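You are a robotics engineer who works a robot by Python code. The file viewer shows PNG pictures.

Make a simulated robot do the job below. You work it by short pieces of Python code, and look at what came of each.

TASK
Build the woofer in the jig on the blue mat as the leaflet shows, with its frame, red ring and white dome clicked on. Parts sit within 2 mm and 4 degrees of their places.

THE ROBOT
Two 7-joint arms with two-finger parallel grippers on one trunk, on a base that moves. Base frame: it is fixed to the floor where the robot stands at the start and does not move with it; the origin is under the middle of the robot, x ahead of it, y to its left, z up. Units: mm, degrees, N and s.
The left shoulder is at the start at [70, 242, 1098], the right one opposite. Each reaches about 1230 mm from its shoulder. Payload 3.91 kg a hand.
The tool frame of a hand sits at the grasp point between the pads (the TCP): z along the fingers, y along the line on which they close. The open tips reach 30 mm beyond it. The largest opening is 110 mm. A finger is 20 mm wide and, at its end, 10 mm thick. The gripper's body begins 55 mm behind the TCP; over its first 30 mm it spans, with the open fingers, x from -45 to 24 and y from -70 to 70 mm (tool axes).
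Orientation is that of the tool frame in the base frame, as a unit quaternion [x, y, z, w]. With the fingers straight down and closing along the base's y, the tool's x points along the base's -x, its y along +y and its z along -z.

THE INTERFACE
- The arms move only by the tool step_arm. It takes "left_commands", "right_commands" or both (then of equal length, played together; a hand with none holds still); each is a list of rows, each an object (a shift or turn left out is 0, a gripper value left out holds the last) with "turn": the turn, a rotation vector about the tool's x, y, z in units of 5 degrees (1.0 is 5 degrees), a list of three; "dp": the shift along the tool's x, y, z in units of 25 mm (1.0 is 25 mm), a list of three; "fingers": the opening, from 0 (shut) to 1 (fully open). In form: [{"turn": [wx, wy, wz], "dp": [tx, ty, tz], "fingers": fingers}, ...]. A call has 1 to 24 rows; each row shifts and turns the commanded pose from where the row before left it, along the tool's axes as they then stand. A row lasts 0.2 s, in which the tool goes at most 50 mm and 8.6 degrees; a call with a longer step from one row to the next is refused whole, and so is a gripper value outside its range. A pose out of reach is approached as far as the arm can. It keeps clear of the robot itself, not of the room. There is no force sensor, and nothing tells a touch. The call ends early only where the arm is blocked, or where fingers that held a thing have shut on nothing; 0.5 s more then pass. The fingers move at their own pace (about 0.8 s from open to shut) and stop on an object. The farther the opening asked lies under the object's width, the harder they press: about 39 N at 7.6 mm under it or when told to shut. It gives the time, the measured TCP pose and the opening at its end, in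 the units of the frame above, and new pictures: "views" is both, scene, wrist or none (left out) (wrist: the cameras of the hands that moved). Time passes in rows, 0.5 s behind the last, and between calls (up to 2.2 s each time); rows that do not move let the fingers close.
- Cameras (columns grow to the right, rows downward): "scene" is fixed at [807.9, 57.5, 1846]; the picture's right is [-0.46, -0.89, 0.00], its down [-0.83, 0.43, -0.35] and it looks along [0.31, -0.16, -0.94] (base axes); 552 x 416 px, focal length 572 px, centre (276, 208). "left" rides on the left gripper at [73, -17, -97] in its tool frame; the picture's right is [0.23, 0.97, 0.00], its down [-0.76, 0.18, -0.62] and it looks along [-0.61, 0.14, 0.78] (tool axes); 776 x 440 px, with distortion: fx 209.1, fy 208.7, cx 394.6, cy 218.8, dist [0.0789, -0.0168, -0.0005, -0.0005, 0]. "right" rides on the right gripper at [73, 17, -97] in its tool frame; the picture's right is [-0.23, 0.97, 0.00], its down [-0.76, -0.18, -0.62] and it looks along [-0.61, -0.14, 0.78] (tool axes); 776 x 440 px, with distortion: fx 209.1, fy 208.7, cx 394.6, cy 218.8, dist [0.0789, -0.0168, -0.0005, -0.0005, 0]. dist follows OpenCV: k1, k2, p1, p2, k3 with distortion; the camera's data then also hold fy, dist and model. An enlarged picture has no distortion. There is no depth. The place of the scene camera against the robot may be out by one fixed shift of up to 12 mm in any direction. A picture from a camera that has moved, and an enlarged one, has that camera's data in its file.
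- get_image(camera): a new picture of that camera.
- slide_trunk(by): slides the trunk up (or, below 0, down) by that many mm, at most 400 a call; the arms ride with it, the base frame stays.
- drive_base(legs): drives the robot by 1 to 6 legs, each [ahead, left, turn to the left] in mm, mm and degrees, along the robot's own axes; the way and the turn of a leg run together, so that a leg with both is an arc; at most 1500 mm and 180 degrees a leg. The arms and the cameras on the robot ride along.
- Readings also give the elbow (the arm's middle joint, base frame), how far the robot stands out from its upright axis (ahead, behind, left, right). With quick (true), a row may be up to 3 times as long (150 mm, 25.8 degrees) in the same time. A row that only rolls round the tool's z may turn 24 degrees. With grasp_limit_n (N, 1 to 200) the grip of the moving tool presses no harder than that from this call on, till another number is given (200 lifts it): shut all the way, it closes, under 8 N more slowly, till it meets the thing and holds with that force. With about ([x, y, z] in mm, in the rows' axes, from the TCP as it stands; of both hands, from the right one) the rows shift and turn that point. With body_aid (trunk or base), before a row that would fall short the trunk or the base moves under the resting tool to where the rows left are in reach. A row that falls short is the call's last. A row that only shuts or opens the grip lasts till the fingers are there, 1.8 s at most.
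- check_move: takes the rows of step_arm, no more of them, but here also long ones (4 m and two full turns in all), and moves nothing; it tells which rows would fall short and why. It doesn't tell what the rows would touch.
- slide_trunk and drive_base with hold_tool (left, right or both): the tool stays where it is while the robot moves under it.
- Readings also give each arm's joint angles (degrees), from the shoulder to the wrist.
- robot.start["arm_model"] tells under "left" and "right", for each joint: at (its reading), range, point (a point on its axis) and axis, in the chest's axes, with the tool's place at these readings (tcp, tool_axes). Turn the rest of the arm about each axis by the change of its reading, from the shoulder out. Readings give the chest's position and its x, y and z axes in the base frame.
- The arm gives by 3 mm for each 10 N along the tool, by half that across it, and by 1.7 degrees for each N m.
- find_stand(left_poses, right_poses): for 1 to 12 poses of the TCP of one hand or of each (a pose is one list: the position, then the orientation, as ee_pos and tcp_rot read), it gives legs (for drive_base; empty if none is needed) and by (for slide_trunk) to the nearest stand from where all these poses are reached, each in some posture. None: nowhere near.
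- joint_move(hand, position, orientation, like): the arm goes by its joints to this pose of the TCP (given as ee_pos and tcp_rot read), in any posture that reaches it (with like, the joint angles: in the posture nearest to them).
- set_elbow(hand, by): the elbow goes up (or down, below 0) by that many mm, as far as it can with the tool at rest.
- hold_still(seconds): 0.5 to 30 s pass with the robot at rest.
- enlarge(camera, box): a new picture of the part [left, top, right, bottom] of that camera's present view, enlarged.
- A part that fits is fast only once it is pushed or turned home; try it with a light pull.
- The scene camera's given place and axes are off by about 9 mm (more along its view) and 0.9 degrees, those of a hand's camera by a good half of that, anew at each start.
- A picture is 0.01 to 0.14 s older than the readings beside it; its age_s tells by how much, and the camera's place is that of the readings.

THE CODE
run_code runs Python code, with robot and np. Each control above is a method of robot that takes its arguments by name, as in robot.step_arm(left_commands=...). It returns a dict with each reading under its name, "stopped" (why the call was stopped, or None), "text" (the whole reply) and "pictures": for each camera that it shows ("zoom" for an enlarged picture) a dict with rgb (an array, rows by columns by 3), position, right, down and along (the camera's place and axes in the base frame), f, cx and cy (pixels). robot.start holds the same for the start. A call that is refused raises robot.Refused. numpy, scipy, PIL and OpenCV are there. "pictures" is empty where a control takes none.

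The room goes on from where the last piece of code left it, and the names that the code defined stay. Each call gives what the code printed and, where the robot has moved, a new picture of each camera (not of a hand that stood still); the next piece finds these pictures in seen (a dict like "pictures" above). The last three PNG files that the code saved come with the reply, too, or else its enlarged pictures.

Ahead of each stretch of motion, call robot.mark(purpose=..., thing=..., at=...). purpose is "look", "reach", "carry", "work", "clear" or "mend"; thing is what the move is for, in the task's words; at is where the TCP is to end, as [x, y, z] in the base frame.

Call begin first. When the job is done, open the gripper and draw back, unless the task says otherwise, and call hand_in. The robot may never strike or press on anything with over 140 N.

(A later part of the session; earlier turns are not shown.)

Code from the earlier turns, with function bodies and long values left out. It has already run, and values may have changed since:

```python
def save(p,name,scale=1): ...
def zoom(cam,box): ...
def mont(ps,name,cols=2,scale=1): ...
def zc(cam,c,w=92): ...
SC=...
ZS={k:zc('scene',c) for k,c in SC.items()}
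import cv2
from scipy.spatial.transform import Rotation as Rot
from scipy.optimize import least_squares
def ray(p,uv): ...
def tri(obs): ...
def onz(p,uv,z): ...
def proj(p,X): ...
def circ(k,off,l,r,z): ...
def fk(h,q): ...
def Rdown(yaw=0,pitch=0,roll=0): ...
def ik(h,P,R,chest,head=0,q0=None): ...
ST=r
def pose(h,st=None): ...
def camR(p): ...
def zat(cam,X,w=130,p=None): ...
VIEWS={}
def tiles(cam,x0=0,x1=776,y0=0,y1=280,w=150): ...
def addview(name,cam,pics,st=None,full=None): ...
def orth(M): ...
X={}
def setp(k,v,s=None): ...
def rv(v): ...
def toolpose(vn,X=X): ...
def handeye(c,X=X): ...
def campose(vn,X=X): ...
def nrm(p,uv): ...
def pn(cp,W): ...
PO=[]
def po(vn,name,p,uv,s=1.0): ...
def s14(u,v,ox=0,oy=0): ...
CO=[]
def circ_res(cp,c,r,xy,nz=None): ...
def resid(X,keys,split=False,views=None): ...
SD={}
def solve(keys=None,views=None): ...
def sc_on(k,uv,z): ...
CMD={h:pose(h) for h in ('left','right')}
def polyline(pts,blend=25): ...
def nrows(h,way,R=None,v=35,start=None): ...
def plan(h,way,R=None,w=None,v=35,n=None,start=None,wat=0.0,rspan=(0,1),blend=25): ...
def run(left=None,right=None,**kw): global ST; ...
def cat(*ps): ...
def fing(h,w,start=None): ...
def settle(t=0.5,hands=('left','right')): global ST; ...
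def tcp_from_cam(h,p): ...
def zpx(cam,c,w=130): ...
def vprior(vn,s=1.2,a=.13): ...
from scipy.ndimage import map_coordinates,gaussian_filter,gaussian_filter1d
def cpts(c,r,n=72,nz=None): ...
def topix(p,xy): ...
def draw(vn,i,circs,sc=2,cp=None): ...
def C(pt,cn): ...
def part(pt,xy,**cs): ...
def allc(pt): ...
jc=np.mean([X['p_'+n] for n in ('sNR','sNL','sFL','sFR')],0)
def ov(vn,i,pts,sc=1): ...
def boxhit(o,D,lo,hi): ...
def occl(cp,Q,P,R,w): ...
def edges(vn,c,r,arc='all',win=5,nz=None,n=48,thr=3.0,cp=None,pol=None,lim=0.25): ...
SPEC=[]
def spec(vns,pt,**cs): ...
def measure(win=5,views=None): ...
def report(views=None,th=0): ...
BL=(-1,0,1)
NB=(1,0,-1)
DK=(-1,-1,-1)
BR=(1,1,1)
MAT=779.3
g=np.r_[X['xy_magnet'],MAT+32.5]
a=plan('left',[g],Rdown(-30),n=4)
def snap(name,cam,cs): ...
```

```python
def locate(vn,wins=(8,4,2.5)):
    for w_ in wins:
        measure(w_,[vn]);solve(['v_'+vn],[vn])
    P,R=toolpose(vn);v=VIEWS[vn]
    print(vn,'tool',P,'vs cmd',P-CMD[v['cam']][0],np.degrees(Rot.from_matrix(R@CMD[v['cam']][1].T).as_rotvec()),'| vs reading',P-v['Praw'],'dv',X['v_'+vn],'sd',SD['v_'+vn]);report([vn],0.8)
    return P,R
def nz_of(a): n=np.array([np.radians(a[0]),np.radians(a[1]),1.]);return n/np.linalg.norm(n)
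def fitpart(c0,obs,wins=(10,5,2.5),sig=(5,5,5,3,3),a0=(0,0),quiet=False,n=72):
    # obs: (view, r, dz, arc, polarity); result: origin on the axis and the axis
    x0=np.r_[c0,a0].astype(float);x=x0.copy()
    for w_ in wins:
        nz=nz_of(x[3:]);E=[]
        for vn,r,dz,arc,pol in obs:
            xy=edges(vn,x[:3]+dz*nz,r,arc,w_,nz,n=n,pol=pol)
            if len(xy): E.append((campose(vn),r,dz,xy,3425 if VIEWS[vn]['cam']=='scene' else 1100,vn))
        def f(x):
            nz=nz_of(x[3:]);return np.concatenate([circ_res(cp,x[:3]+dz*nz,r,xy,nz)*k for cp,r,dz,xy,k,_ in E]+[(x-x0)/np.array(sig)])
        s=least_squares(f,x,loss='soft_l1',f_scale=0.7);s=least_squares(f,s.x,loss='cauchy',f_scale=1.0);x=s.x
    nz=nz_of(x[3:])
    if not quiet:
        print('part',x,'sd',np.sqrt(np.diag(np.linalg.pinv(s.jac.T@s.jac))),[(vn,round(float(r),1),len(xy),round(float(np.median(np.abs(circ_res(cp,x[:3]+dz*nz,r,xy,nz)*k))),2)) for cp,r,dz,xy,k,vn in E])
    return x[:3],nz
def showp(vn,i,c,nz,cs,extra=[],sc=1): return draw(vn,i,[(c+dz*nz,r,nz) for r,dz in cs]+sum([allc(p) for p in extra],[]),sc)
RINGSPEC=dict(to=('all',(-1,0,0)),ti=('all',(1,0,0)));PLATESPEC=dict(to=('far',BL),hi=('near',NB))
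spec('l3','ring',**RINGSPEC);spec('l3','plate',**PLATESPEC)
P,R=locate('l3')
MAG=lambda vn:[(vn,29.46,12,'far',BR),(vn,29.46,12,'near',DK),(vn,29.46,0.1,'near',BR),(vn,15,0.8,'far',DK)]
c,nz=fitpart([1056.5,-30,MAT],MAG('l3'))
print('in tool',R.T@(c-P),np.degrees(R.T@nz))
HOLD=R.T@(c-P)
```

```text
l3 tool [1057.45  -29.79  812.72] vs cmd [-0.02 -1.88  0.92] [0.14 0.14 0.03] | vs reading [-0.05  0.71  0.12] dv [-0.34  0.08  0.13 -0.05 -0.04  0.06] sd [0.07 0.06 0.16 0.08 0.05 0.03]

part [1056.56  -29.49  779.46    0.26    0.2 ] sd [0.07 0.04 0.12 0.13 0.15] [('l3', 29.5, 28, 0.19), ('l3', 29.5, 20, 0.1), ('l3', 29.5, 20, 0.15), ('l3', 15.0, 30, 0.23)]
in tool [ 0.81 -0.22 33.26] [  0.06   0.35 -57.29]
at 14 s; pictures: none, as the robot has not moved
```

```python
JC=X['xy_yoke'].copy();YT=X['c_yoke_o'][1]
RL=Rdown(-30)
tgt=np.r_[JC,YT+9]-RL@HOLD
robot.mark(purpose='carry',thing='magnet ring',at=(tgt-[0,0,9]).tolist())
P0=CMD['left'][0]
r=run(plan('left',[[P0[0],P0[1],853],[tgt[0],tgt[1],853],tgt],RL,v=22,blend=15))
v=snap('l4','left',[(385,170,260),(385,150,160),(600,200,250)])
v=snap('r4','right',[(685,195,190),(690,215)]);v['others']=[(*pose('left'),ST['left_width'])]
mont([ov('l4',i,['plate','ring','jig','yoke']) for i in range(3)]+[ov('r4',0,['jig','yoke'])],'a.png')
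```

```text
left t 15.7 pos [1115.2 -128.   828.5] err [ 2.05 -2.13 -1.94] rot err [ 0.17  0.19 -0.02] w 58.2 elbow [1020.3, 367.7, 1086.7] q [73.7, 16.6, -94.0, 99.9, 72.7, -84.3, 54.4]
at 16 s; pictures: scene, left, a.png
```

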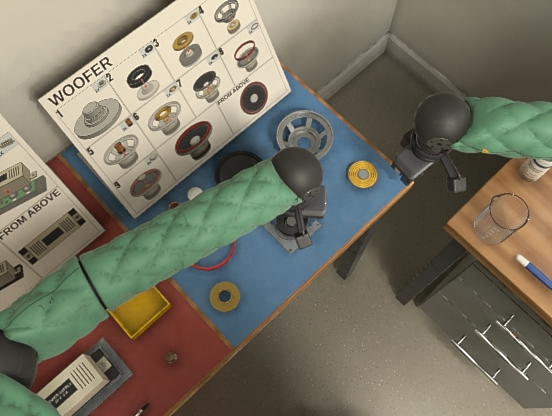

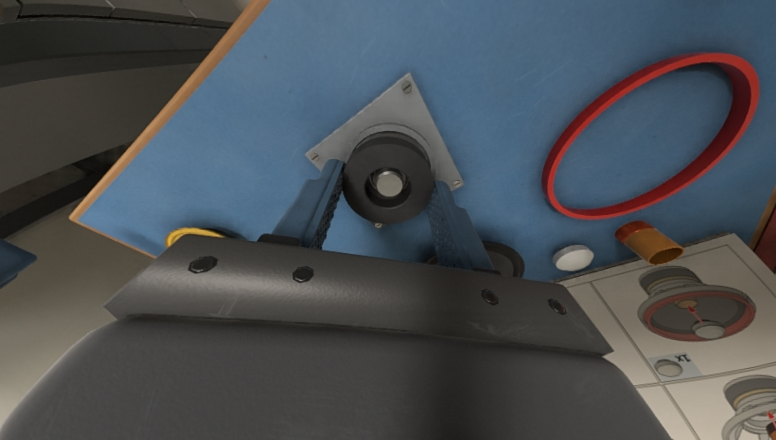

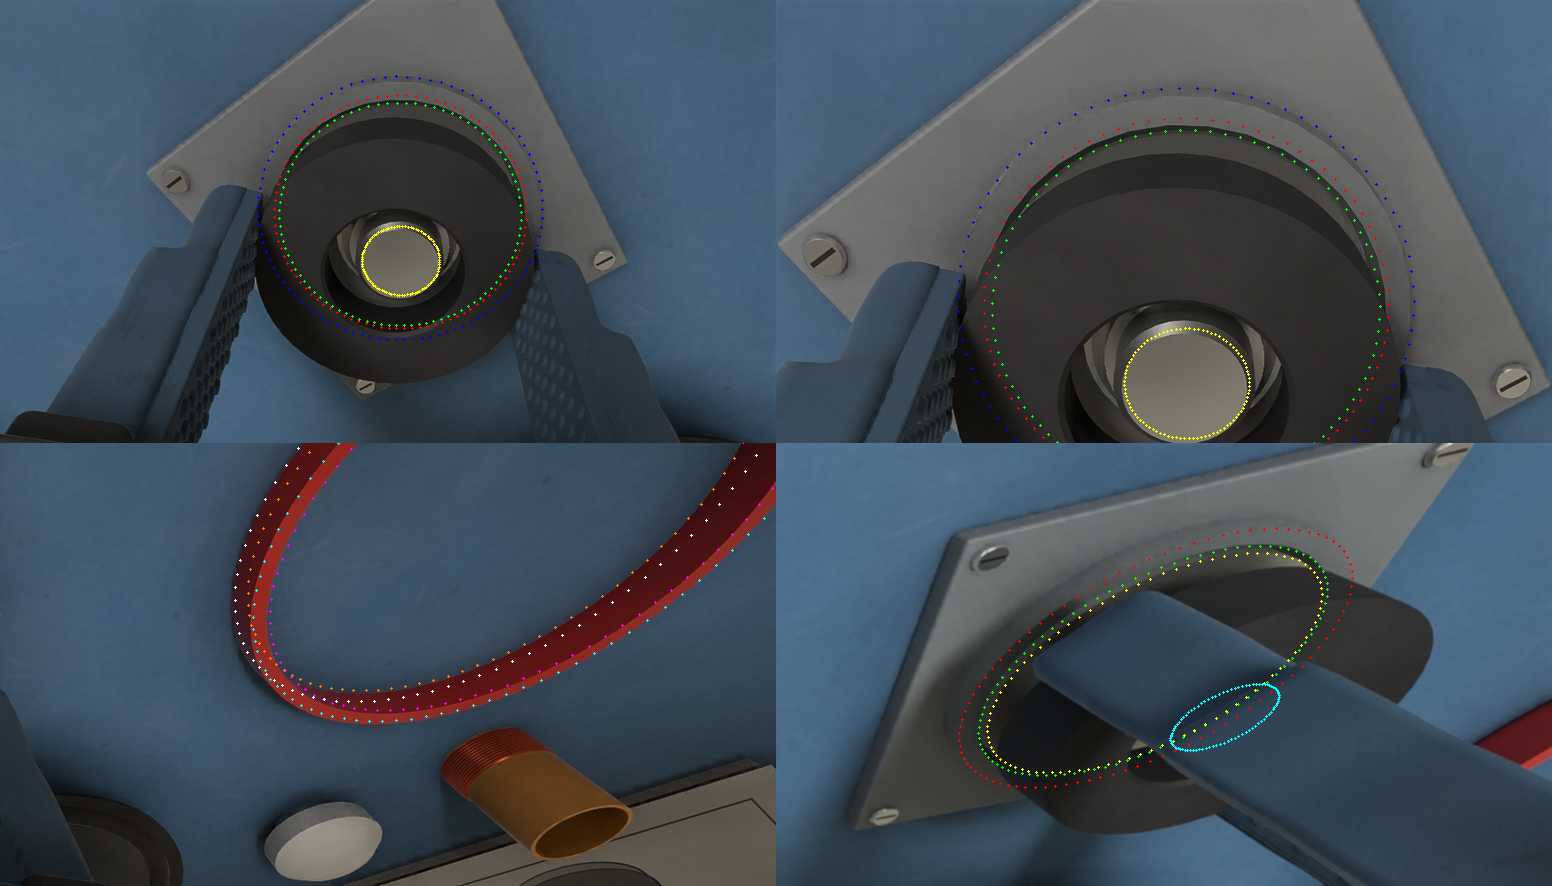

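```python
from scipy.ndimage import label
def screws(vn,names=('sNR','sNL','sFL','sFR'),rad=2.6):
    v=VIEWS[vn];cp=campose(vn);PO[:]=[o for o in PO if not(o[0]==vn and o[1] in names)];got=[]
    for n in names:
        W=X['p_'+n]
        if ((W-cp[0])@cp[1])[2]<10: continue
        if v['cam']!='scene' and occl(cp,W[None],*toolpose(vn),v['w'])[0]: continue
        if any(occl(cp,W[None],*o)[0] for o in v.get('others',[])): continue
        gx,gy=np.meshgrid(np.arange(-6,6.01,.1),np.arange(-6,6.01,.1));G=W+np.c_[gx.ravel(),gy.ravel(),0*gx.ravel()];xy=pn(cp,G);best=None
        for p in v['pics']:
            u=topix(p,pn(cp,cpts(W,3.5,12)[0]));H,Wd=p['rgb'].shape[:2]
            if u.min()>0 and u[:,0].max()<Wd and u[:,1].max()<H and (best is None or p['f']>best['f']): best=p
        if best is None: continue
        u=topix(best,xy)-0.5;I=map_coordinates(best['rgb'].astype(float).mean(2),[u[:,1],u[:,0]],order=1,mode='nearest').reshape(gx.shape).astype(np.float32)
        bh=cv2.morphologyEx(I,cv2.MORPH_BLACKHAT,cv2.getStructuringElement(cv2.MORPH_ELLIPSE,(17,17)))
        d=X['p_sNL']-X['p_sNR'];d=d[:2]/np.linalg.norm(d[:2]);al=gx*d[0]+gy*d[1];ac=-gx*d[1]+gy*d[0]
        K=((np.abs(al)<2.1)&(np.abs(ac)<.35)).astype(np.float32);K2=((np.abs(al)<2.1)&(np.abs(ac)>.6)&(np.abs(ac)<1.4)).astype(np.float32)
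        sc=cv2.filter2D(bh,-1,K/K.sum()-K2/K2.sum());sc[gx**2+gy**2>rad**2]=0;j=np.unravel_index(sc.argmax(),sc.shape)
        if sc[j]<15: continue
        m=(np.abs(al-al[j])<2.6)&(np.abs(ac-ac[j])<.8);wgt=np.clip(bh-0.35*sc[j],0,0.45*sc[j])*m
        c=np.array([(gx*wgt).sum(),(gy*wgt).sum(),0])/wgt.sum()
        PO.append((vn,n,pn(cp,W+c)[0],0.6/best['f']));got.append((n,c[:2].round(2).tolist(),int(sc[j])))
    print(vn,got)
for vn in ('s','r1','l1','l2','r2','l4'): screws(vn)
spec('l4','ring',**RINGSPEC);spec('l4','jig',ri=('near',BR));spec('l4','coil',to=('far',BL))
locate('l4')
measure(2.5);print(solve())
for k in ['he_left','he_right','he_scene','xy_yoke','c_yoke_o','c_magnet_to','v_l1','v_l2','v_l3','v_l4','v_r2']: print(k,X[k],SD[k])
screws('r4',('sNR','sFR'));spec('r4','jig',ri=('near',BR))
VIEWS['r4']['P'],VIEWS['r4']['R']=toolpose('r2');setp('v_r4',np.zeros(6),[.3,.3,.3,.03,.03,.03]);locate('r4',(3,2))
P,R=locate('l4',(2.5,))
c,nz=fitpart(P+R@HOLD,MAG('l4'));print('in tool',R.T@(c-P),'rel seat',c-np.r_[X['xy_yoke'],X['c_yoke_o'][1]])
cs=[(29.46,0),(29.46,12)]
mont([showp('l4',1,c,nz,cs,['yoke']),showp('r4',0,c,nz,cs,['yoke'])],'a.png')
```

```text
s [('sNR', [0.05, 0.04], 53), ('sNL', [-0.08, -0.0], 56), ('sFL', [-0.03, 0.06], 56), ('sFR', [0.03, -0.18], 56)]
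r1 [('sNR', [-0.03, 0.21], 37), ('sNL', [-0.07, 0.07], 39), ('sFL', [-0.02, 0.28], 36), ('sFR', [0.04, 0.06], 33)]
l1 [('sFL', [-0.06, -0.03], 51), ('sFR', [-0.05, -0.26], 55)]
l2 []
r2 [('sNR', [0.05, 0.31], 64), ('sNL', [-0.05, 0.07], 45), ('sFL', [0.09, 0.33], 54)]
l4 [('sNR', [0.77, -0.52], 67), ('sFL', [0.76, -0.54], 86), ('sFR', [0.8, -0.73], 65)]
l4 tool [1114.04 -127.27  828.61] vs cmd [ 0.89 -1.4  -1.83] [0.09 0.16 0.07] | vs reading [-1.16  0.73  0.11] dv [-0.74  0.61  0.02 -0.04 -0.05  0.05] sd [0.05 0.04 0.09 0.03 0.03 0.02]
('P', 'l4', 'sNR') 2 1.09; 
0.27661380080816267
he_left [-2.55  3.04  0.72 -1.04 -0.22  0.12] [0.45 0.27 0.76 0.07 0.08 0.09]
he_right [ 4.85  1.21  0.14  0.13 -0.72 -0.42] [0.5  0.34 0.78 0.1  0.1  0.09]
he_scene [ 3.85 -0.71 -8.1   0.48  0.58  0.49] [1.77 1.73 1.8  0.08 0.09 0.09]
xy_yoke [1112.5  -125.75] [0.65 0.51]
c_yoke_o [ 28.04 788.16] [0.06 0.85]
c_magnet_to [ 29.47 791.19] [0.06 0.86]
v_l1 [ 0.87 -0.03 -0.32  0.01  0.01  0.07] [0.86 0.83 0.85 0.08 0.09 0.07]
v_l2 [-0.23  0.38 -0.59  0.01  0.04  0.03] [0.53 0.51 0.52 0.07 0.08 0.06]
v_l3 [-0.12  0.02  0.08 -0.03 -0.01  0.04] [0.53 0.52 0.56 0.09 0.08 0.07]
v_l4 [-0.53  0.52 -0.03 -0.02  0.    0.02] [0.52 0.51 0.54 0.07 0.08 0.07]
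v_r2 [-0.08 -0.4   0.29  0.04 -0.02 -0.06] [0.64 0.67 0.61 0.09 0.1  0.08]
r4 [('sNR', [-0.45, -0.28], 25)]
r4 tool [1080.89 -370.43  854.68] vs cmd [0.03 0.11 0.27] [ 0.01  0.   -0.  ] | vs reading [-0.21  0.77  0.58] dv [-0.06  0.25  0.26  0.01 -0.    0.01] sd [0.15 0.24 0.21 0.03 0.03 0.03]

l4 tool [1114.25 -127.36  828.56] vs cmd [ 1.1  -1.49 -1.88] [0.11 0.21 0.04] | vs reading [-0.95  0.64  0.06] dv [-0.53  0.52 -0.03 -0.02 -0.    0.02] sd [0.05 0.04 0.09 0.03 0.03 0.02]

part [1113.33 -127.05  795.34    0.28    0.25] sd [0.07 0.04 0.13 0.14 0.15] [('l4', 29.5, 28, 0.23), ('l4', 29.5, 20, 0.19), ('l4', 29.5, 19, 0.17), ('l4', 15.0, 35, 0.12)]
in tool [ 0.81 -0.19 33.23] rel seat [ 0.83 -1.3   7.18]
at 16 s; pictures: a.png
```

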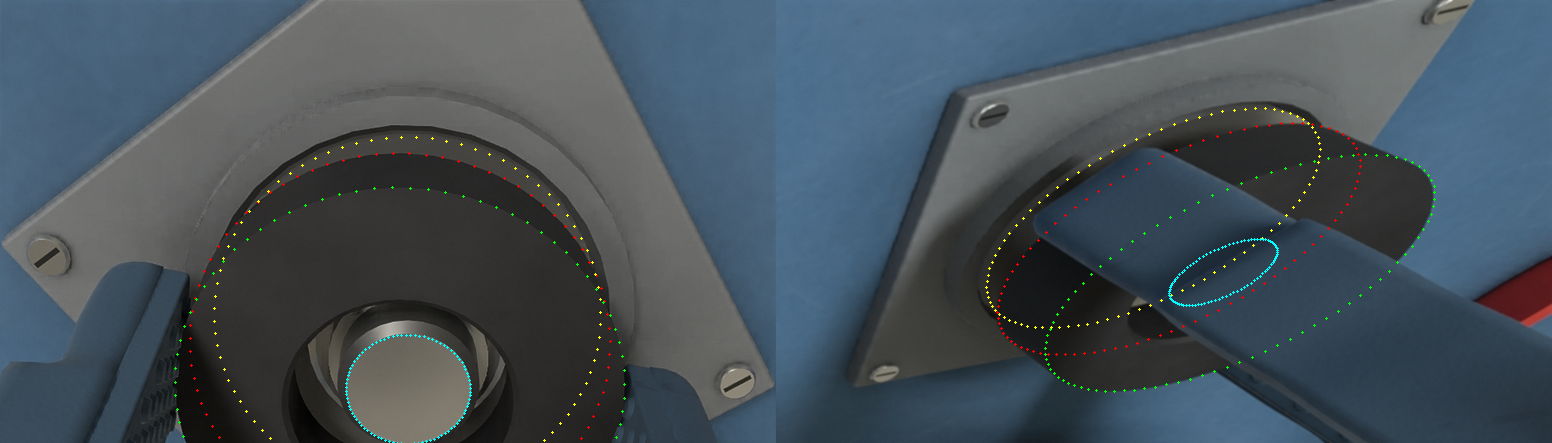

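```python
JC=X['xy_yoke'].copy();YT=X['c_yoke_o'][1]
CMD['left']=(P,R);d=np.r_[JC,YT]-c
a=plan('left',[P+[d[0],d[1],-1.5]],n=1);b=plan('left',[P+d-[0,0,.3]],n=3,start=a[1])
r=run(cat(a,b))
v=snap('l5','left',[(385,160,260),(385,150,180),(400,90),(600,200,250)])
screws('l5');spec('l5','ring',**RINGSPEC);spec('l5','coil',to=('far',BL))
P,R=locate('l5')
c,nz=fitpart(P+R@HOLD,MAG('l5'));print('in tool',R.T@(c-P),'rel seat',c-np.r_[JC,YT])
mont([showp('l5',1,c,nz,cs,['yoke']),zpx('right',(685,195),190)],'a.png')
```

```text
left t 16.8 pos [1113.  -126.2  822.6] err [-0.42 -0.15  1.52] rot err [ 0.06 -0.02 -0.06] w 58.2 elbow [1020.8, 365.5, 1081.6] q [73.3, 16.7, -94.2, 99.9, 72.2, -84.0, 54.4]
l5 [('sNR', [0.33, 0.76], 63), ('sNL', [0.42, 0.7], 45), ('sFL', [0.39, 0.65], 83)]
l5 tool [1112.89 -126.21  822.61] vs cmd [-0.53 -0.16  1.53] [-0.01 -0.05 -0.05] | vs reading [-0.11 -0.01  0.01] dv [-0.41 -0.67 -0.01 -0.05 -0.03  0.04] sd [0.05 0.04 0.1  0.03 0.04 0.02]

part [1111.82 -125.78  789.73    0.44    0.11] sd [0.09 0.05 0.15 0.16 0.19] [('l5', 29.5, 28, 0.3), ('l5', 29.5, 21, 0.21), ('l5', 29.5, 21, 0.46), ('l5', 15.0, 14, 0.9)]
in tool [ 1.03 -0.17 32.89] rel seat [-0.68 -0.04  1.57]
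at 17 s; pictures: scene, left, a.png
```

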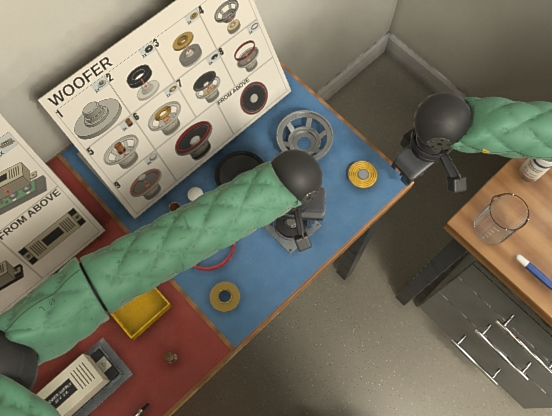

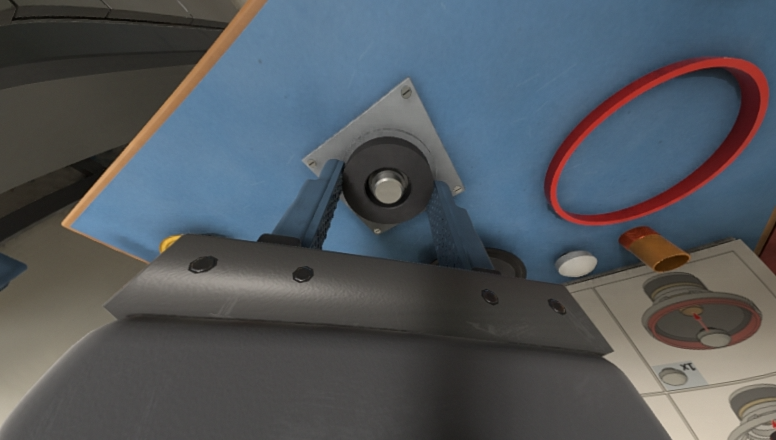

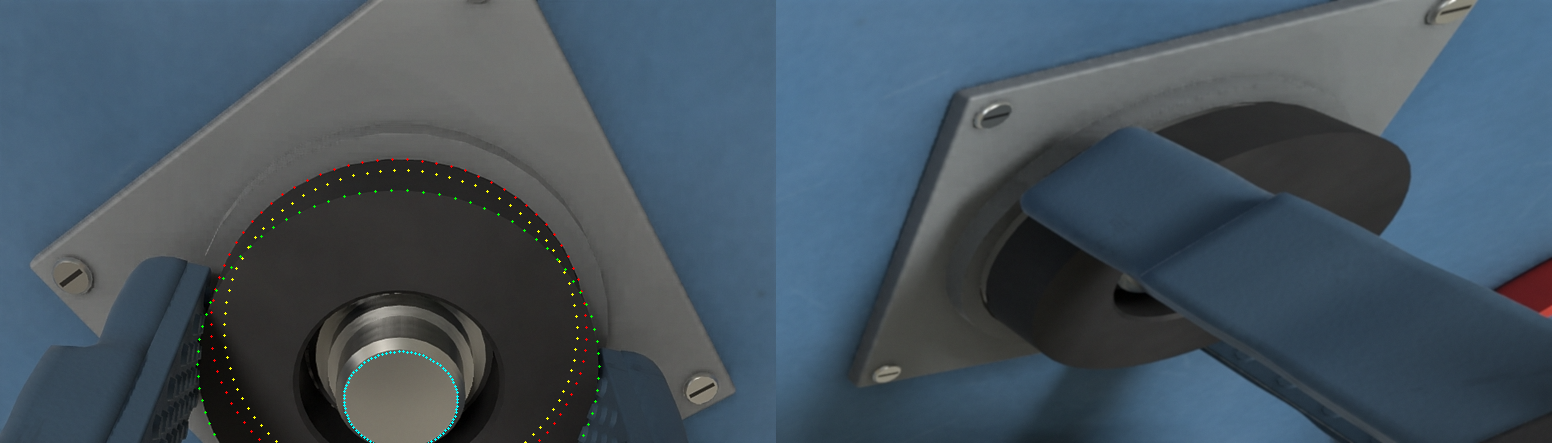

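```python
CMD['left']=(P,R)
a=plan('left',[P+[.4,0,-1.5]],n=1);r=run(cat(a,([{'dp':[0,0,0]}],a[1]),fing('left',72,a[1])))
g=np.r_[X['xy_plate'],MAT+32.6]
robot.mark(purpose='reach',thing='top plate',at=g.tolist())
P0=CMD['left'][0]
r=run(plan('left',[[P0[0],P0[1],856],[g[0],g[1],850],g+[0,0,12]],RL,v=32,blend=18))
v=snap('l6','left',[(385,175,200),(540,240,220),(130,250,220),(400,240,200)])
vr=snap('r6','right',[(685,195,190),(690,215)])
addview('s6','scene',[zc('scene',SC['jig'])])
mont([ov('l6',i,['plate','ring','jig']) for i in range(3)]+[ov('r6',0,['jig','yoke']),ov('s6',0,['jig','yoke'])],'a.png')
```

```text
left t 17.9 pos [1114.7 -128.   820.8] err [ 1.41 -1.79 -0.31] rot err [ 0.18  0.01 -0.01] w 72.3 elbow [1022.9, 364.5, 1080.4] q [73.2, 16.6, -94.2, 99.6, 72.2, -84.0, 54.4]
left t 20.1 pos [1041.9   49.   824.9] err [-0.49 -0.03  1.  ] rot err [ 0.14  0.08 -0.02] w 72.3 elbow [948.6, 536.9, 1097.8] q [72.9, 36.6, -96.3, 119.0, 69.4, -82.4, 54.3]
at 20 s; pictures: scene, left, a.png
```

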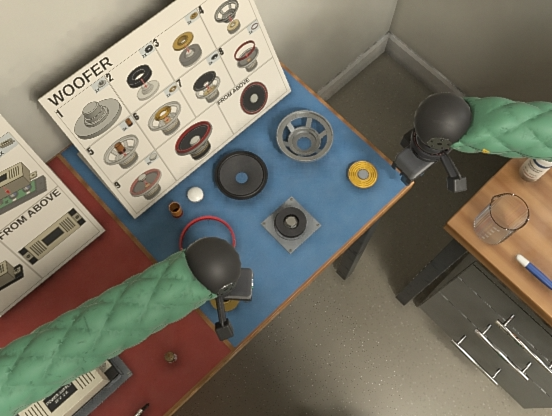

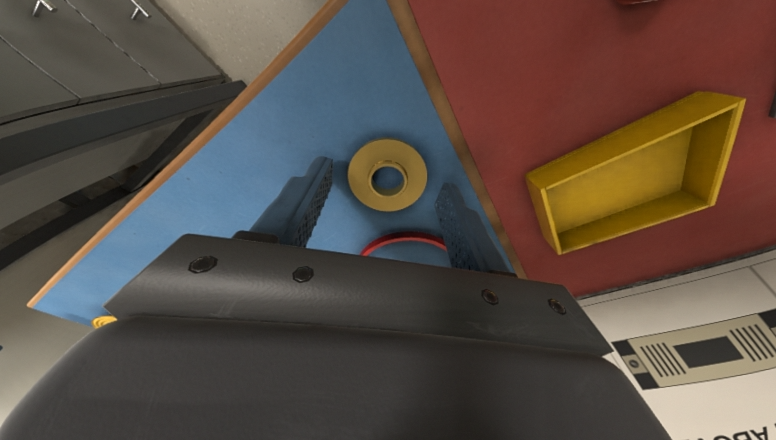

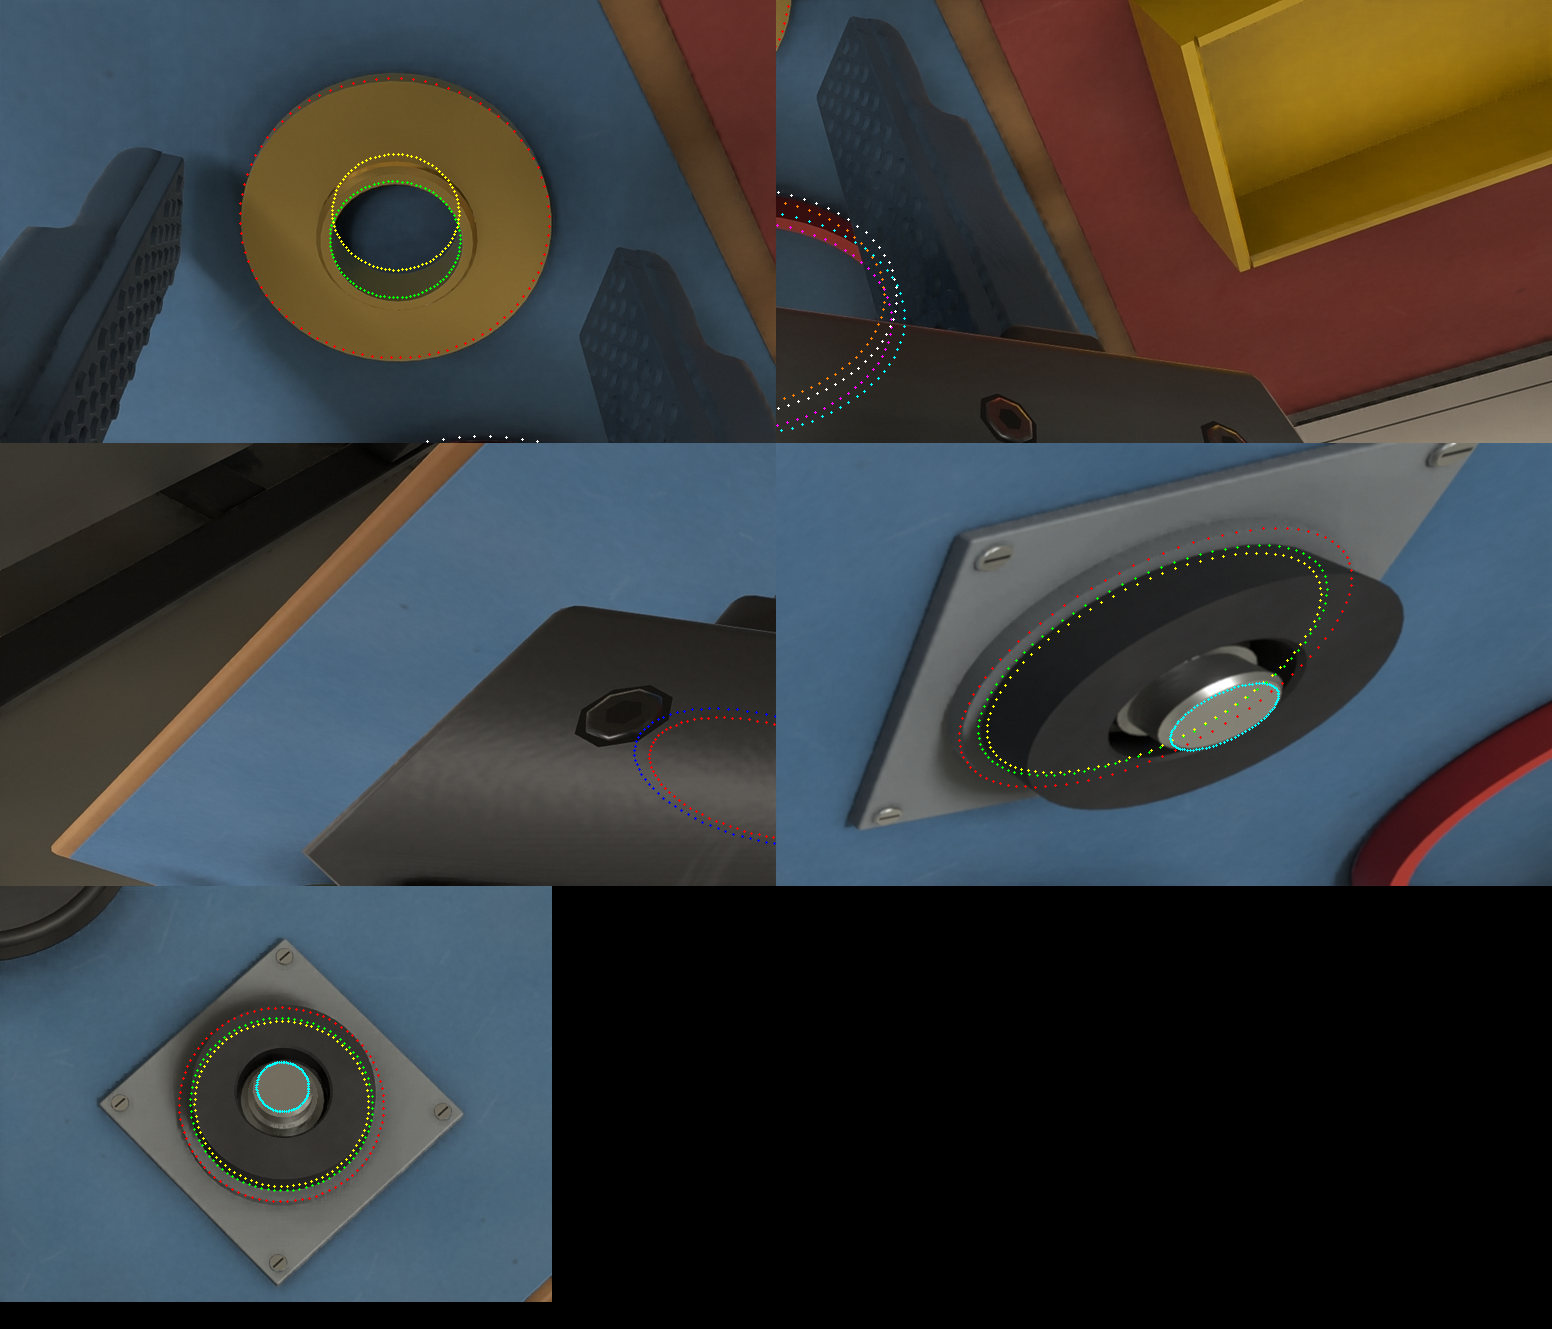

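```python
def still(vn,ref,s=.4,a=.04):
    VIEWS[vn]['P'],VIEWS[vn]['R']=toolpose(ref);setp('v_'+vn,np.zeros(6),[s,s,s,a,a,a])
still('r6','r2');screws('r6');spec('r6','ring',**RINGSPEC);locate('r6',(3,2));screws('s6')
cm,nzm=fitpart(np.r_[JC,YT],MAG('r6')[:3]+MAG('s6')[:3],wins=(6,3,2));print('magnet rel seat',cm-np.r_[JC,YT])
spec('l6','plate',to=('far',BL),hi=('near',NB));spec('l6','plate',to=('near',DK));spec('l6','ring',**RINGSPEC)
P,R=locate('l6')
# plate's lower edge
def fitc(obs,xy,r,z,wins=(8,4,2.5),fixr=False,nz=None):
    x=np.array([r,z],float)
    for w_ in wins:
        E=[(campose(vn),edges(vn,np.r_[xy,x[1]],x[0],arc,w_,pol=pol,n=72,thr=1.5,nz=nz),3425 if VIEWS[vn]['cam']=='scene' else 1100) for vn,arc,pol in obs]
        f=lambda x:np.concatenate([circ_res(cp,np.r_[xy,x[1]],x[0],e,nz)*k for cp,e,k in E if len(e)]+[[(x[0]-r)/(.01 if fixr else 3),(x[1]-z)/5]])
        s=least_squares(f,x,loss='soft_l1',f_scale=.5);x=s.x
    return x,np.sqrt(np.diag(np.linalg.pinv(s.jac.T@s.jac))),[len(e[1]) for e in E],round(float(np.median(np.abs(s.fun))),2)
print(X['c_plate_to'],fitc([('l6','near',BL),('l2','near',BL),('l3','near',BL)],X['xy_plate'],28,783.2,wins=(4,2.5),fixr=True))
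```

```text
r6 [('sNR', [-0.09, 0.17], 42)]
r6 tool [1081.04 -370.79  854.39] vs cmd [ 0.18 -0.26 -0.01] [-0.    0.   -0.02] | vs reading [-0.26  0.61  0.39] dv [ 0.09 -0.11 -0.03 -0.   -0.   -0.01] sd [0.19 0.25 0.25 0.03 0.04 0.03]

s6 [('sNR', [0.01, -0.05], 52), ('sNL', [-0.01, -0.03], 53), ('sFL', [-0.02, -0.0], 55), ('sFR', [-0.01, -0.07], 55)]
part [1112.5  -126.    788.04   -0.09   -0.07] sd [0.04 0.06 0.04 0.09 0.06] [('r6', 29.5, 33, 0.11), ('r6', 29.5, 27, 0.48), ('r6', 29.5, 27, 0.79), ('s6', 29.5, 18, 0.18), ('s6', 29.5, 28, 0.03), ('s6', 29.5, 28, 0.6)]
magnet rel seat [ 0.   -0.25 -0.12]
l6 tool [1041.63   49.55  824.12] vs cmd [-0.76  0.52  0.22] [0.06 0.2  0.08] | vs reading [-0.27  0.55 -0.78] dv [-0.11 -0.23 -0.98 -0.03  0.09  0.07] sd [0.06 0.08 0.13 0.1  0.09 0.09]

[ 28.03 786.2 ] (array([ 28.  , 782.15]), array([0.01, 0.07]), [18, 16, 18], 0.17)
at 20 s; pictures: none, as the robot has not moved
```

```python
HOLDROW=[{'dp':[0,0,0]}]
CMD['left']=((P+CMD['left'][0])/2,orth(R+CMD['left'][1]))
g=np.r_[X['xy_plate'],811.7]
a=plan('left',[g],RL,n=2)
r=run(cat(a,(HOLDROW,a[1]),fing('left',47,a[1])))
v=snap('l7','left',[(385,180,200),(400,250,200)])
PLA=lambda vn:[(vn,28.02,4,'far',DK),(vn,28.02,4,'near',DK),(vn,28.02,0,'near',BL),(vn,11.66,7,'near',NB)]
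P,R=toolpose('l7')
c,nz=fitpart(np.r_[P[:2],782.2],PLA('l7'));HOLD=R.T@(c-P);print('in tool',HOLD,np.degrees(R.T@nz))
cs=[(28,0),(28,4),(11.66,7)]
mont([showp('l7',0,c,nz,cs)],'a.png',1,1.5)
```

```text
left t 21.8 pos [1042.5   50.1  811.9] err [0.11 1.07 0.2 ] rot err [-0.03 -0.11  0.09] w 53.3 elbow [948.6, 538.1, 1091.8] q [72.0, 36.5, -96.7, 118.4, 68.1, -81.7, 54.2]
part [1042.56   49.24  783.18   -0.68   -0.43] sd [0.08 0.04 0.16 0.16 0.17] [('l7', 28.0, 26, 0.13), ('l7', 28.0, 19, 0.18), ('l7', 28.0, 20, 0.14), ('l7', 11.7, 27, 0.13)]
in tool [-0.74 -0.11 28.7 ] [  0.23  -0.63 -57.29]
at 22 s; pictures: scene, left, a.png
```

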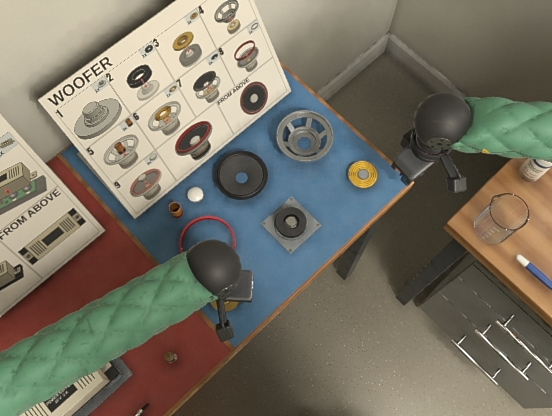

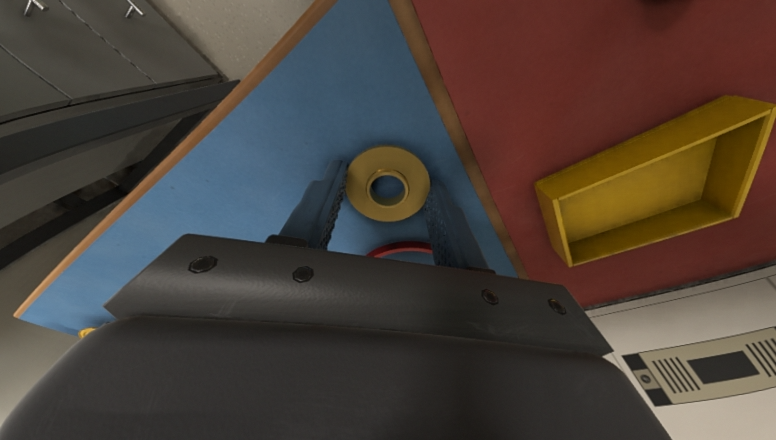

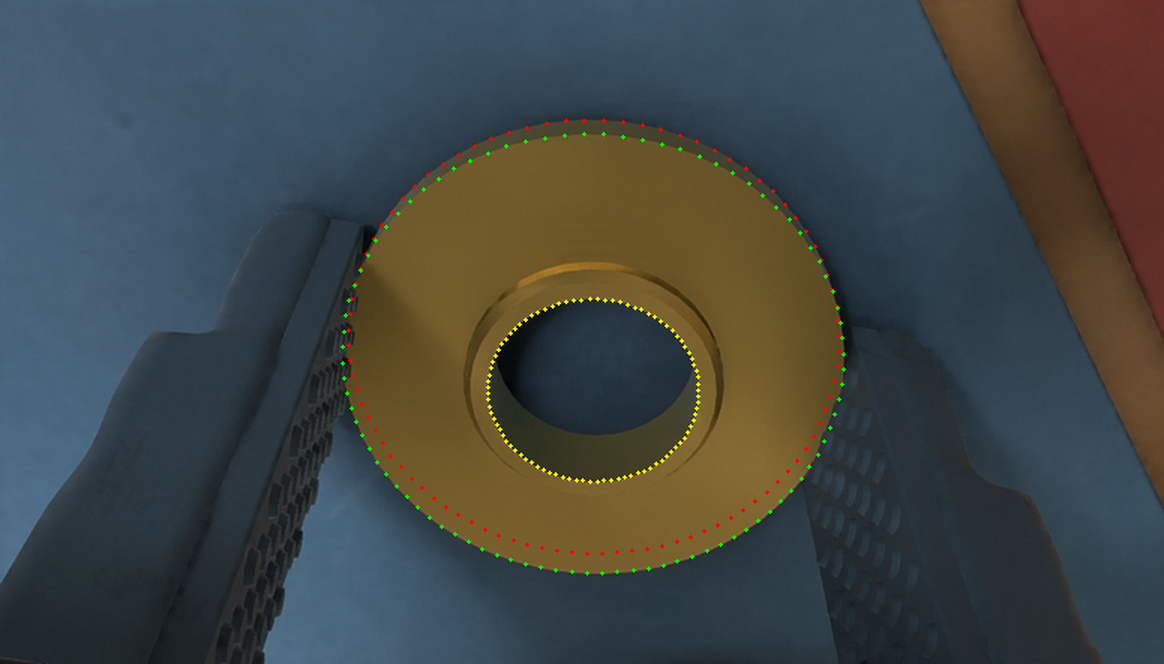

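```python
SEAT=np.r_[cm[:2],YT+11.9]
tgt=SEAT+[0,0,10]-RL@HOLD
robot.mark(purpose='carry',thing='top plate',at=(tgt-[0,0,9]).tolist())
P0=CMD['left'][0]
r=run(plan('left',[[P0[0],P0[1],848],[tgt[0],tgt[1],856],tgt],RL,v=30,blend=15))
def jigview(vn,ring=True,coil=True,extra=[]):
    v=snap(vn,'left',[(385,160,260),(385,175,190),(400,90),(600,180,250),(690,90,170)]+extra)
    screws(vn)
    if ring: spec(vn,'ring',**RINGSPEC)
    if coil: spec(vn,'coil',to=('far',BL))
    solve(['v_'+vn],[vn]);screws(vn)
    return locate(vn,(5,2.5))
P,R=jigview('l8')
PLA2=lambda vn:[(vn,28.02,4,'far',DK),(vn,28.02,4,'near',DK),(vn,11.66,7,'near',NB)]
c,nz=fitpart(P+R@HOLD,PLA2('l8'),wins=(5,3,2));print('in tool',R.T@(c-P),'rel seat',c-SEAT)
mont([showp('l8',1,c,nz,cs,['yoke']),zpx('right',(685,205),190)],'a.png')
```

```text
left t 24.0 pos [1112.5 -127.6  838.1] err [ 0.58 -2.06 -0.66] rot err [-0.17 -0.19  0.09] w 53.3 elbow [1022.7, 368.4, 1091.9] q [74.3, 16.9, -93.9, 100.8, 72.9, -84.3, 55.0]
l8 [('sNR', [-0.46, -0.92], 57), ('sNL', [-0.54, -0.57], 49), ('sFL', [-0.21, -0.46], 74)]
l8 [('sNR', [-0.02, -0.01], 57), ('sNL', [0.0, 0.0], 49), ('sFL', [0.0, 0.02], 74)]
l8 tool [1113.16 -126.5   837.8 ] vs cmd [ 1.24 -0.96 -0.96] [-0.07 -0.15  0.06] | vs reading [ 0.66  1.1  -0.3 ] dv [ 0.75  0.52 -0.87  0.08  0.07  0.03] sd [0.06 0.04 0.1  0.03 0.03 0.02]

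part [1114.18 -127.08  808.53   -1.34   -0.28] sd [0.16 0.07 0.28 0.25 0.28] [('l8', 28.0, 15, 0.12), ('l8', 28.0, 17, 0.18), ('l8', 11.7, 27, 0.1)]
in tool [-1.1   0.   29.27] rel seat [ 1.68 -1.08  8.47]
at 24 s; pictures: scene, left, a.png
```

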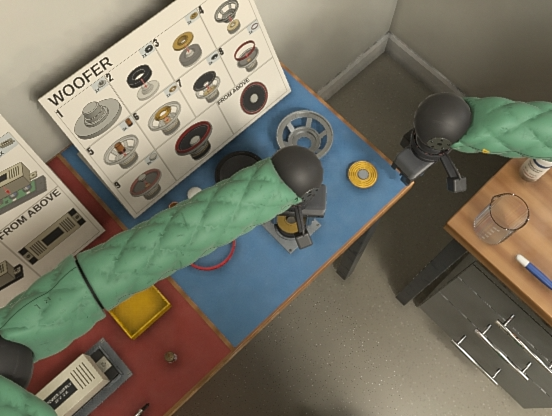

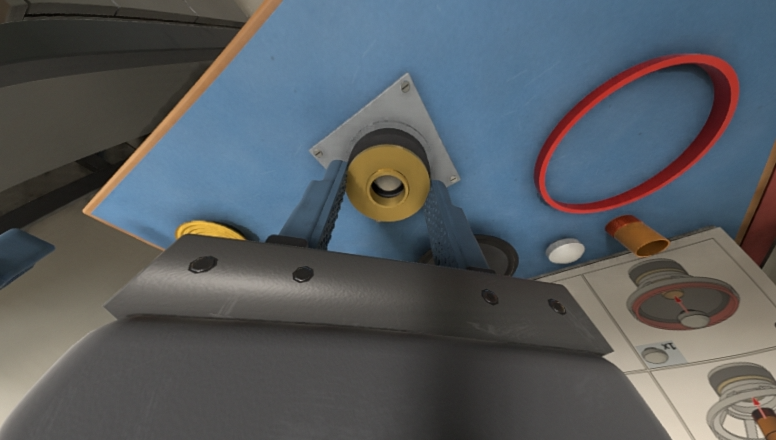

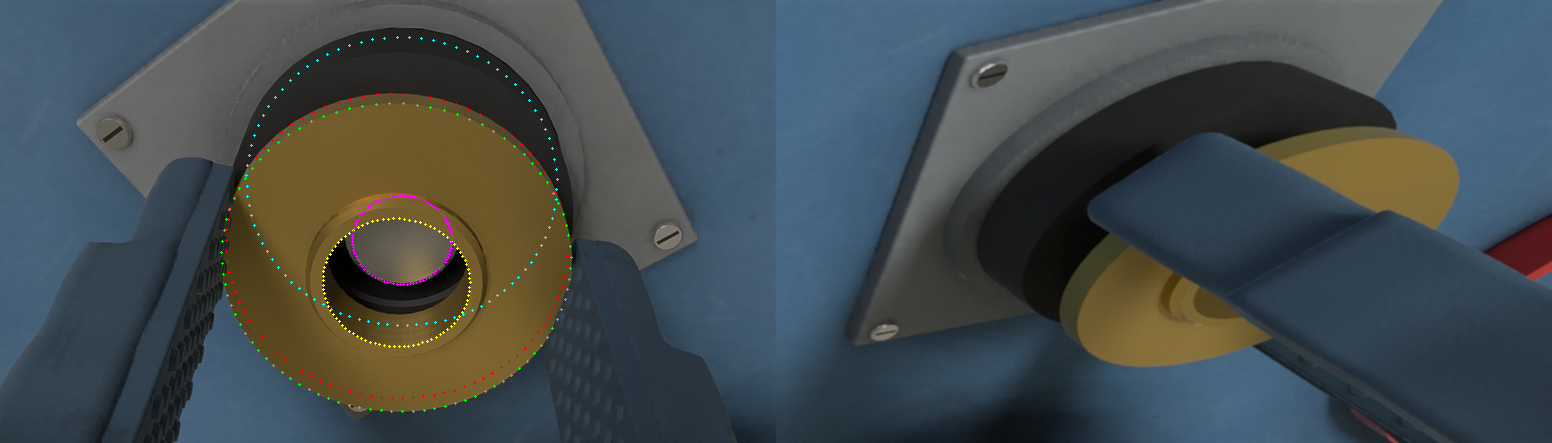

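```python
c=(c+P+R@HOLD)/2;d=SEAT+[0,0,1.1]-c;print(d)
CMD['left']=(P,R)
a=plan('left',[P+[d[0],d[1],-2]],n=1);b=plan('left',[P+d],n=3,start=a[1])
r=run(cat(a,b))
P,R=jigview('l9')
vr=snap('r9','right',[(685,205,190),(710,250)]);still('r9','r6');vr['others']=[(P,R,ST['left_width'])]
c,nz=fitpart(P+R@HOLD,PLA2('l9')+[('r9',28.02,4,'far',BL),('r9',28.02,0,'near',BL)],wins=(5,3,2));print('in tool',R.T@(c-P),'rel seat',c-SEAT)
mont([showp('l9',1,c,nz,cs,['yoke']),showp('r9',0,c,nz,cs)],'a.png')
```

```text
[-1.5   1.04 -7.66]
left t 25.2 pos [1112.  -126.2  831.5] err [ 0.34 -0.74  1.36] rot err [0.04 0.04 0.03] w 53.3 elbow [1021.6, 367.3, 1090.3] q [73.9, 16.9, -94.1, 100.7, 72.5, -84.0, 55.0]
l9 [('sNR', [0.77, -0.32], 54), ('sNL', [0.76, -0.31], 45), ('sFL', [0.79, -0.17], 71), ('sFR', [0.83, -0.28], 67)]
l9 [('sNR', [-0.03, 0.0], 54), ('sNL', [0.01, -0.02], 45), ('sFL', [-0.0, 0.06], 71), ('sFR', [-0.01, -0.0], 67)]
l9 tool [1111.3  -126.09  831.3 ] vs cmd [-0.36 -0.63  1.15] [-0.03 -0.04 -0.02] | vs reading [-0.7   0.11 -0.2 ] dv [-0.71  0.3  -0.24 -0.05  0.01 -0.02] sd [0.05 0.04 0.09 0.03 0.03 0.02]

part [1112.19 -126.61  802.28   -1.08   -0.61] sd [0.03 0.04 0.04 0.09 0.13] [('l9', 28.0, 17, 0.22), ('l9', 28.0, 15, 0.13), ('l9', 11.7, 27, 0.21), ('r9', 28.0, 16, 0.24), ('r9', 28.0, 14, 0.65)]
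in tool [-0.93 -0.01 29.03] rel seat [-0.31 -0.61  2.22]
at 25 s; pictures: scene, left, a.png
```

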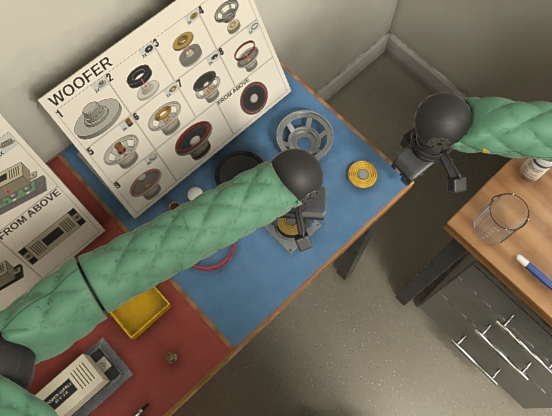

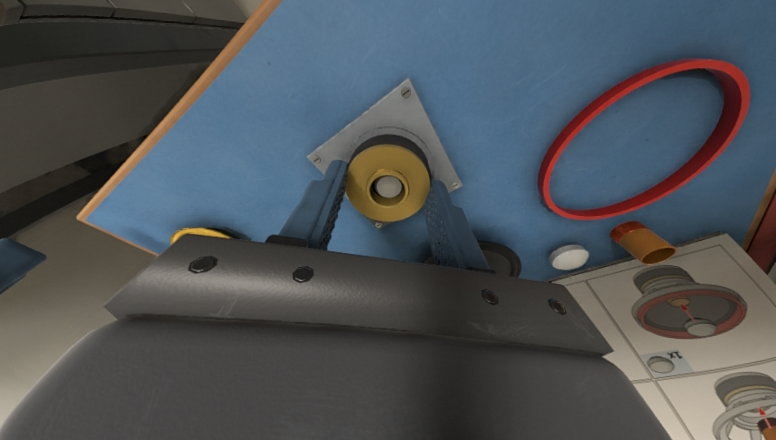

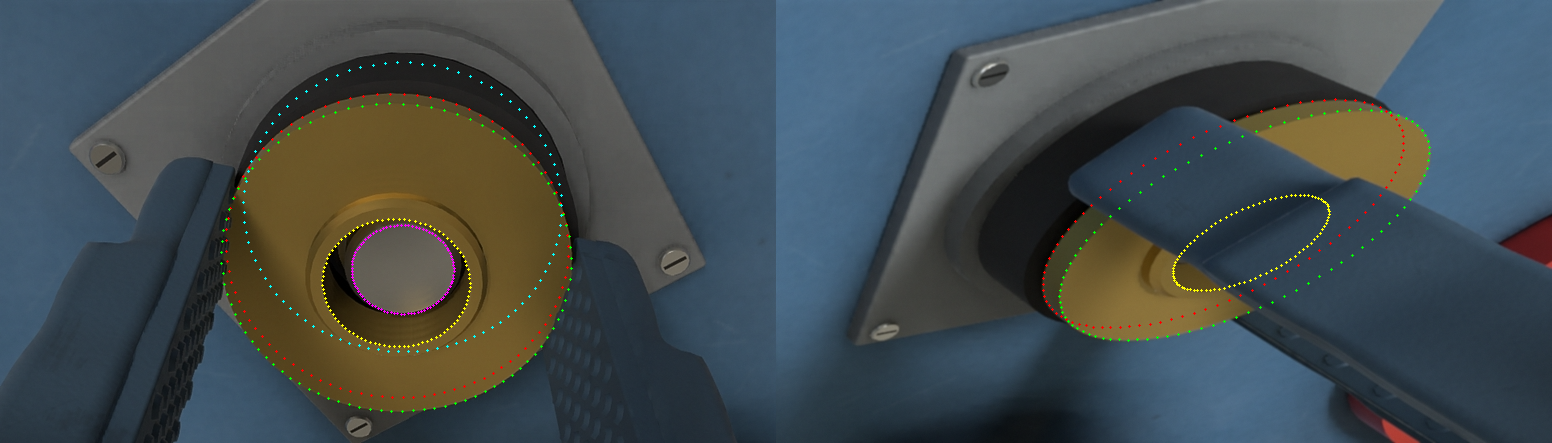

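```python
CMD['left']=(P,R)
a=plan('left',[P+[.2,.5,-.8]],n=1);r=run(cat(a,(HOLDROW,a[1]),fing('left',68,a[1])))
P,R=jigview('l10')
vr=snap('r10','right',[(685,205,190),(710,250)]);still('r10','r6');vr['others']=[(P,R,ST['left_width'])]
cpl,nz=fitpart(SEAT,PLA2('l10')+[('r10',28.02,4,'far',BL),('r10',28.02,0,'near',BL)],wins=(8,3,2));print('rel seat',cpl-SEAT)
mont([showp('l10',1,cpl,nz,cs,['yoke']),showp('r10',0,cpl,nz,cs)],'a.png')
fx=X['xy_frame']
FC=[(56.5,38.7),(54,38),(54,31.5),(45.2,31.5),(33,15),(30,15),(30,12),(24.5,12),(24.5,2.5),(14.7,2.5)]
def fr(vn,i,sc=2): return draw(vn,i,[(np.r_[fx,MAT+z],r) for r,z in FC],sc)
save(fr('l1',0),'b.png');save({'rgb':np.hstack([fr('s',3)['rgb'][:,150:950],cv2.resize(ZS['frame']['rgb'],None,fx=2,fy=2,interpolation=cv2.INTER_CUBIC)[:,150:950]])},'c.png')
```

```text
left t 26.0 pos [1111.2 -127.4  829.8] err [-0.3  -1.81 -0.7 ] rot err [ 0.16 -0.06  0.05] w 67.1 elbow [1022.9, 363.4, 1087.8] q [73.9, 16.8, -94.1, 100.6, 72.5, -84.1, 55.0]
l10 [('sNL', [0.22, -0.24], 46), ('sFR', [0.35, -0.24], 69)]
l10 [('sNL', [-0.0, -0.0], 46), ('sFR', [0.01, 0.01], 70)]
l10 tool [1111.29 -126.43  830.3 ] vs cmd [-0.2  -0.84 -0.2 ] [0.05 0.06 0.  ] | vs reading [0.09 0.97 0.5 ] dv [-0.09  0.28 -0.32 -0.08  0.1  -0.02] sd [0.06 0.04 0.11 0.03 0.03 0.02]

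part [1112.77 -126.23  799.53   -0.44   -0.05] sd [0.03 0.03 0.04 0.09 0.12] [('l10', 28.0, 39, 0.23), ('l10', 28.0, 20, 0.22), ('l10', 11.7, 27, 0.33), ('r10', 28.0, 16, 0.24), ('r10', 28.0, 10, 0.82)]
rel seat [ 0.26 -0.23 -0.53]
at 26 s; pictures: scene, left, a.png, b.png, c.png
```

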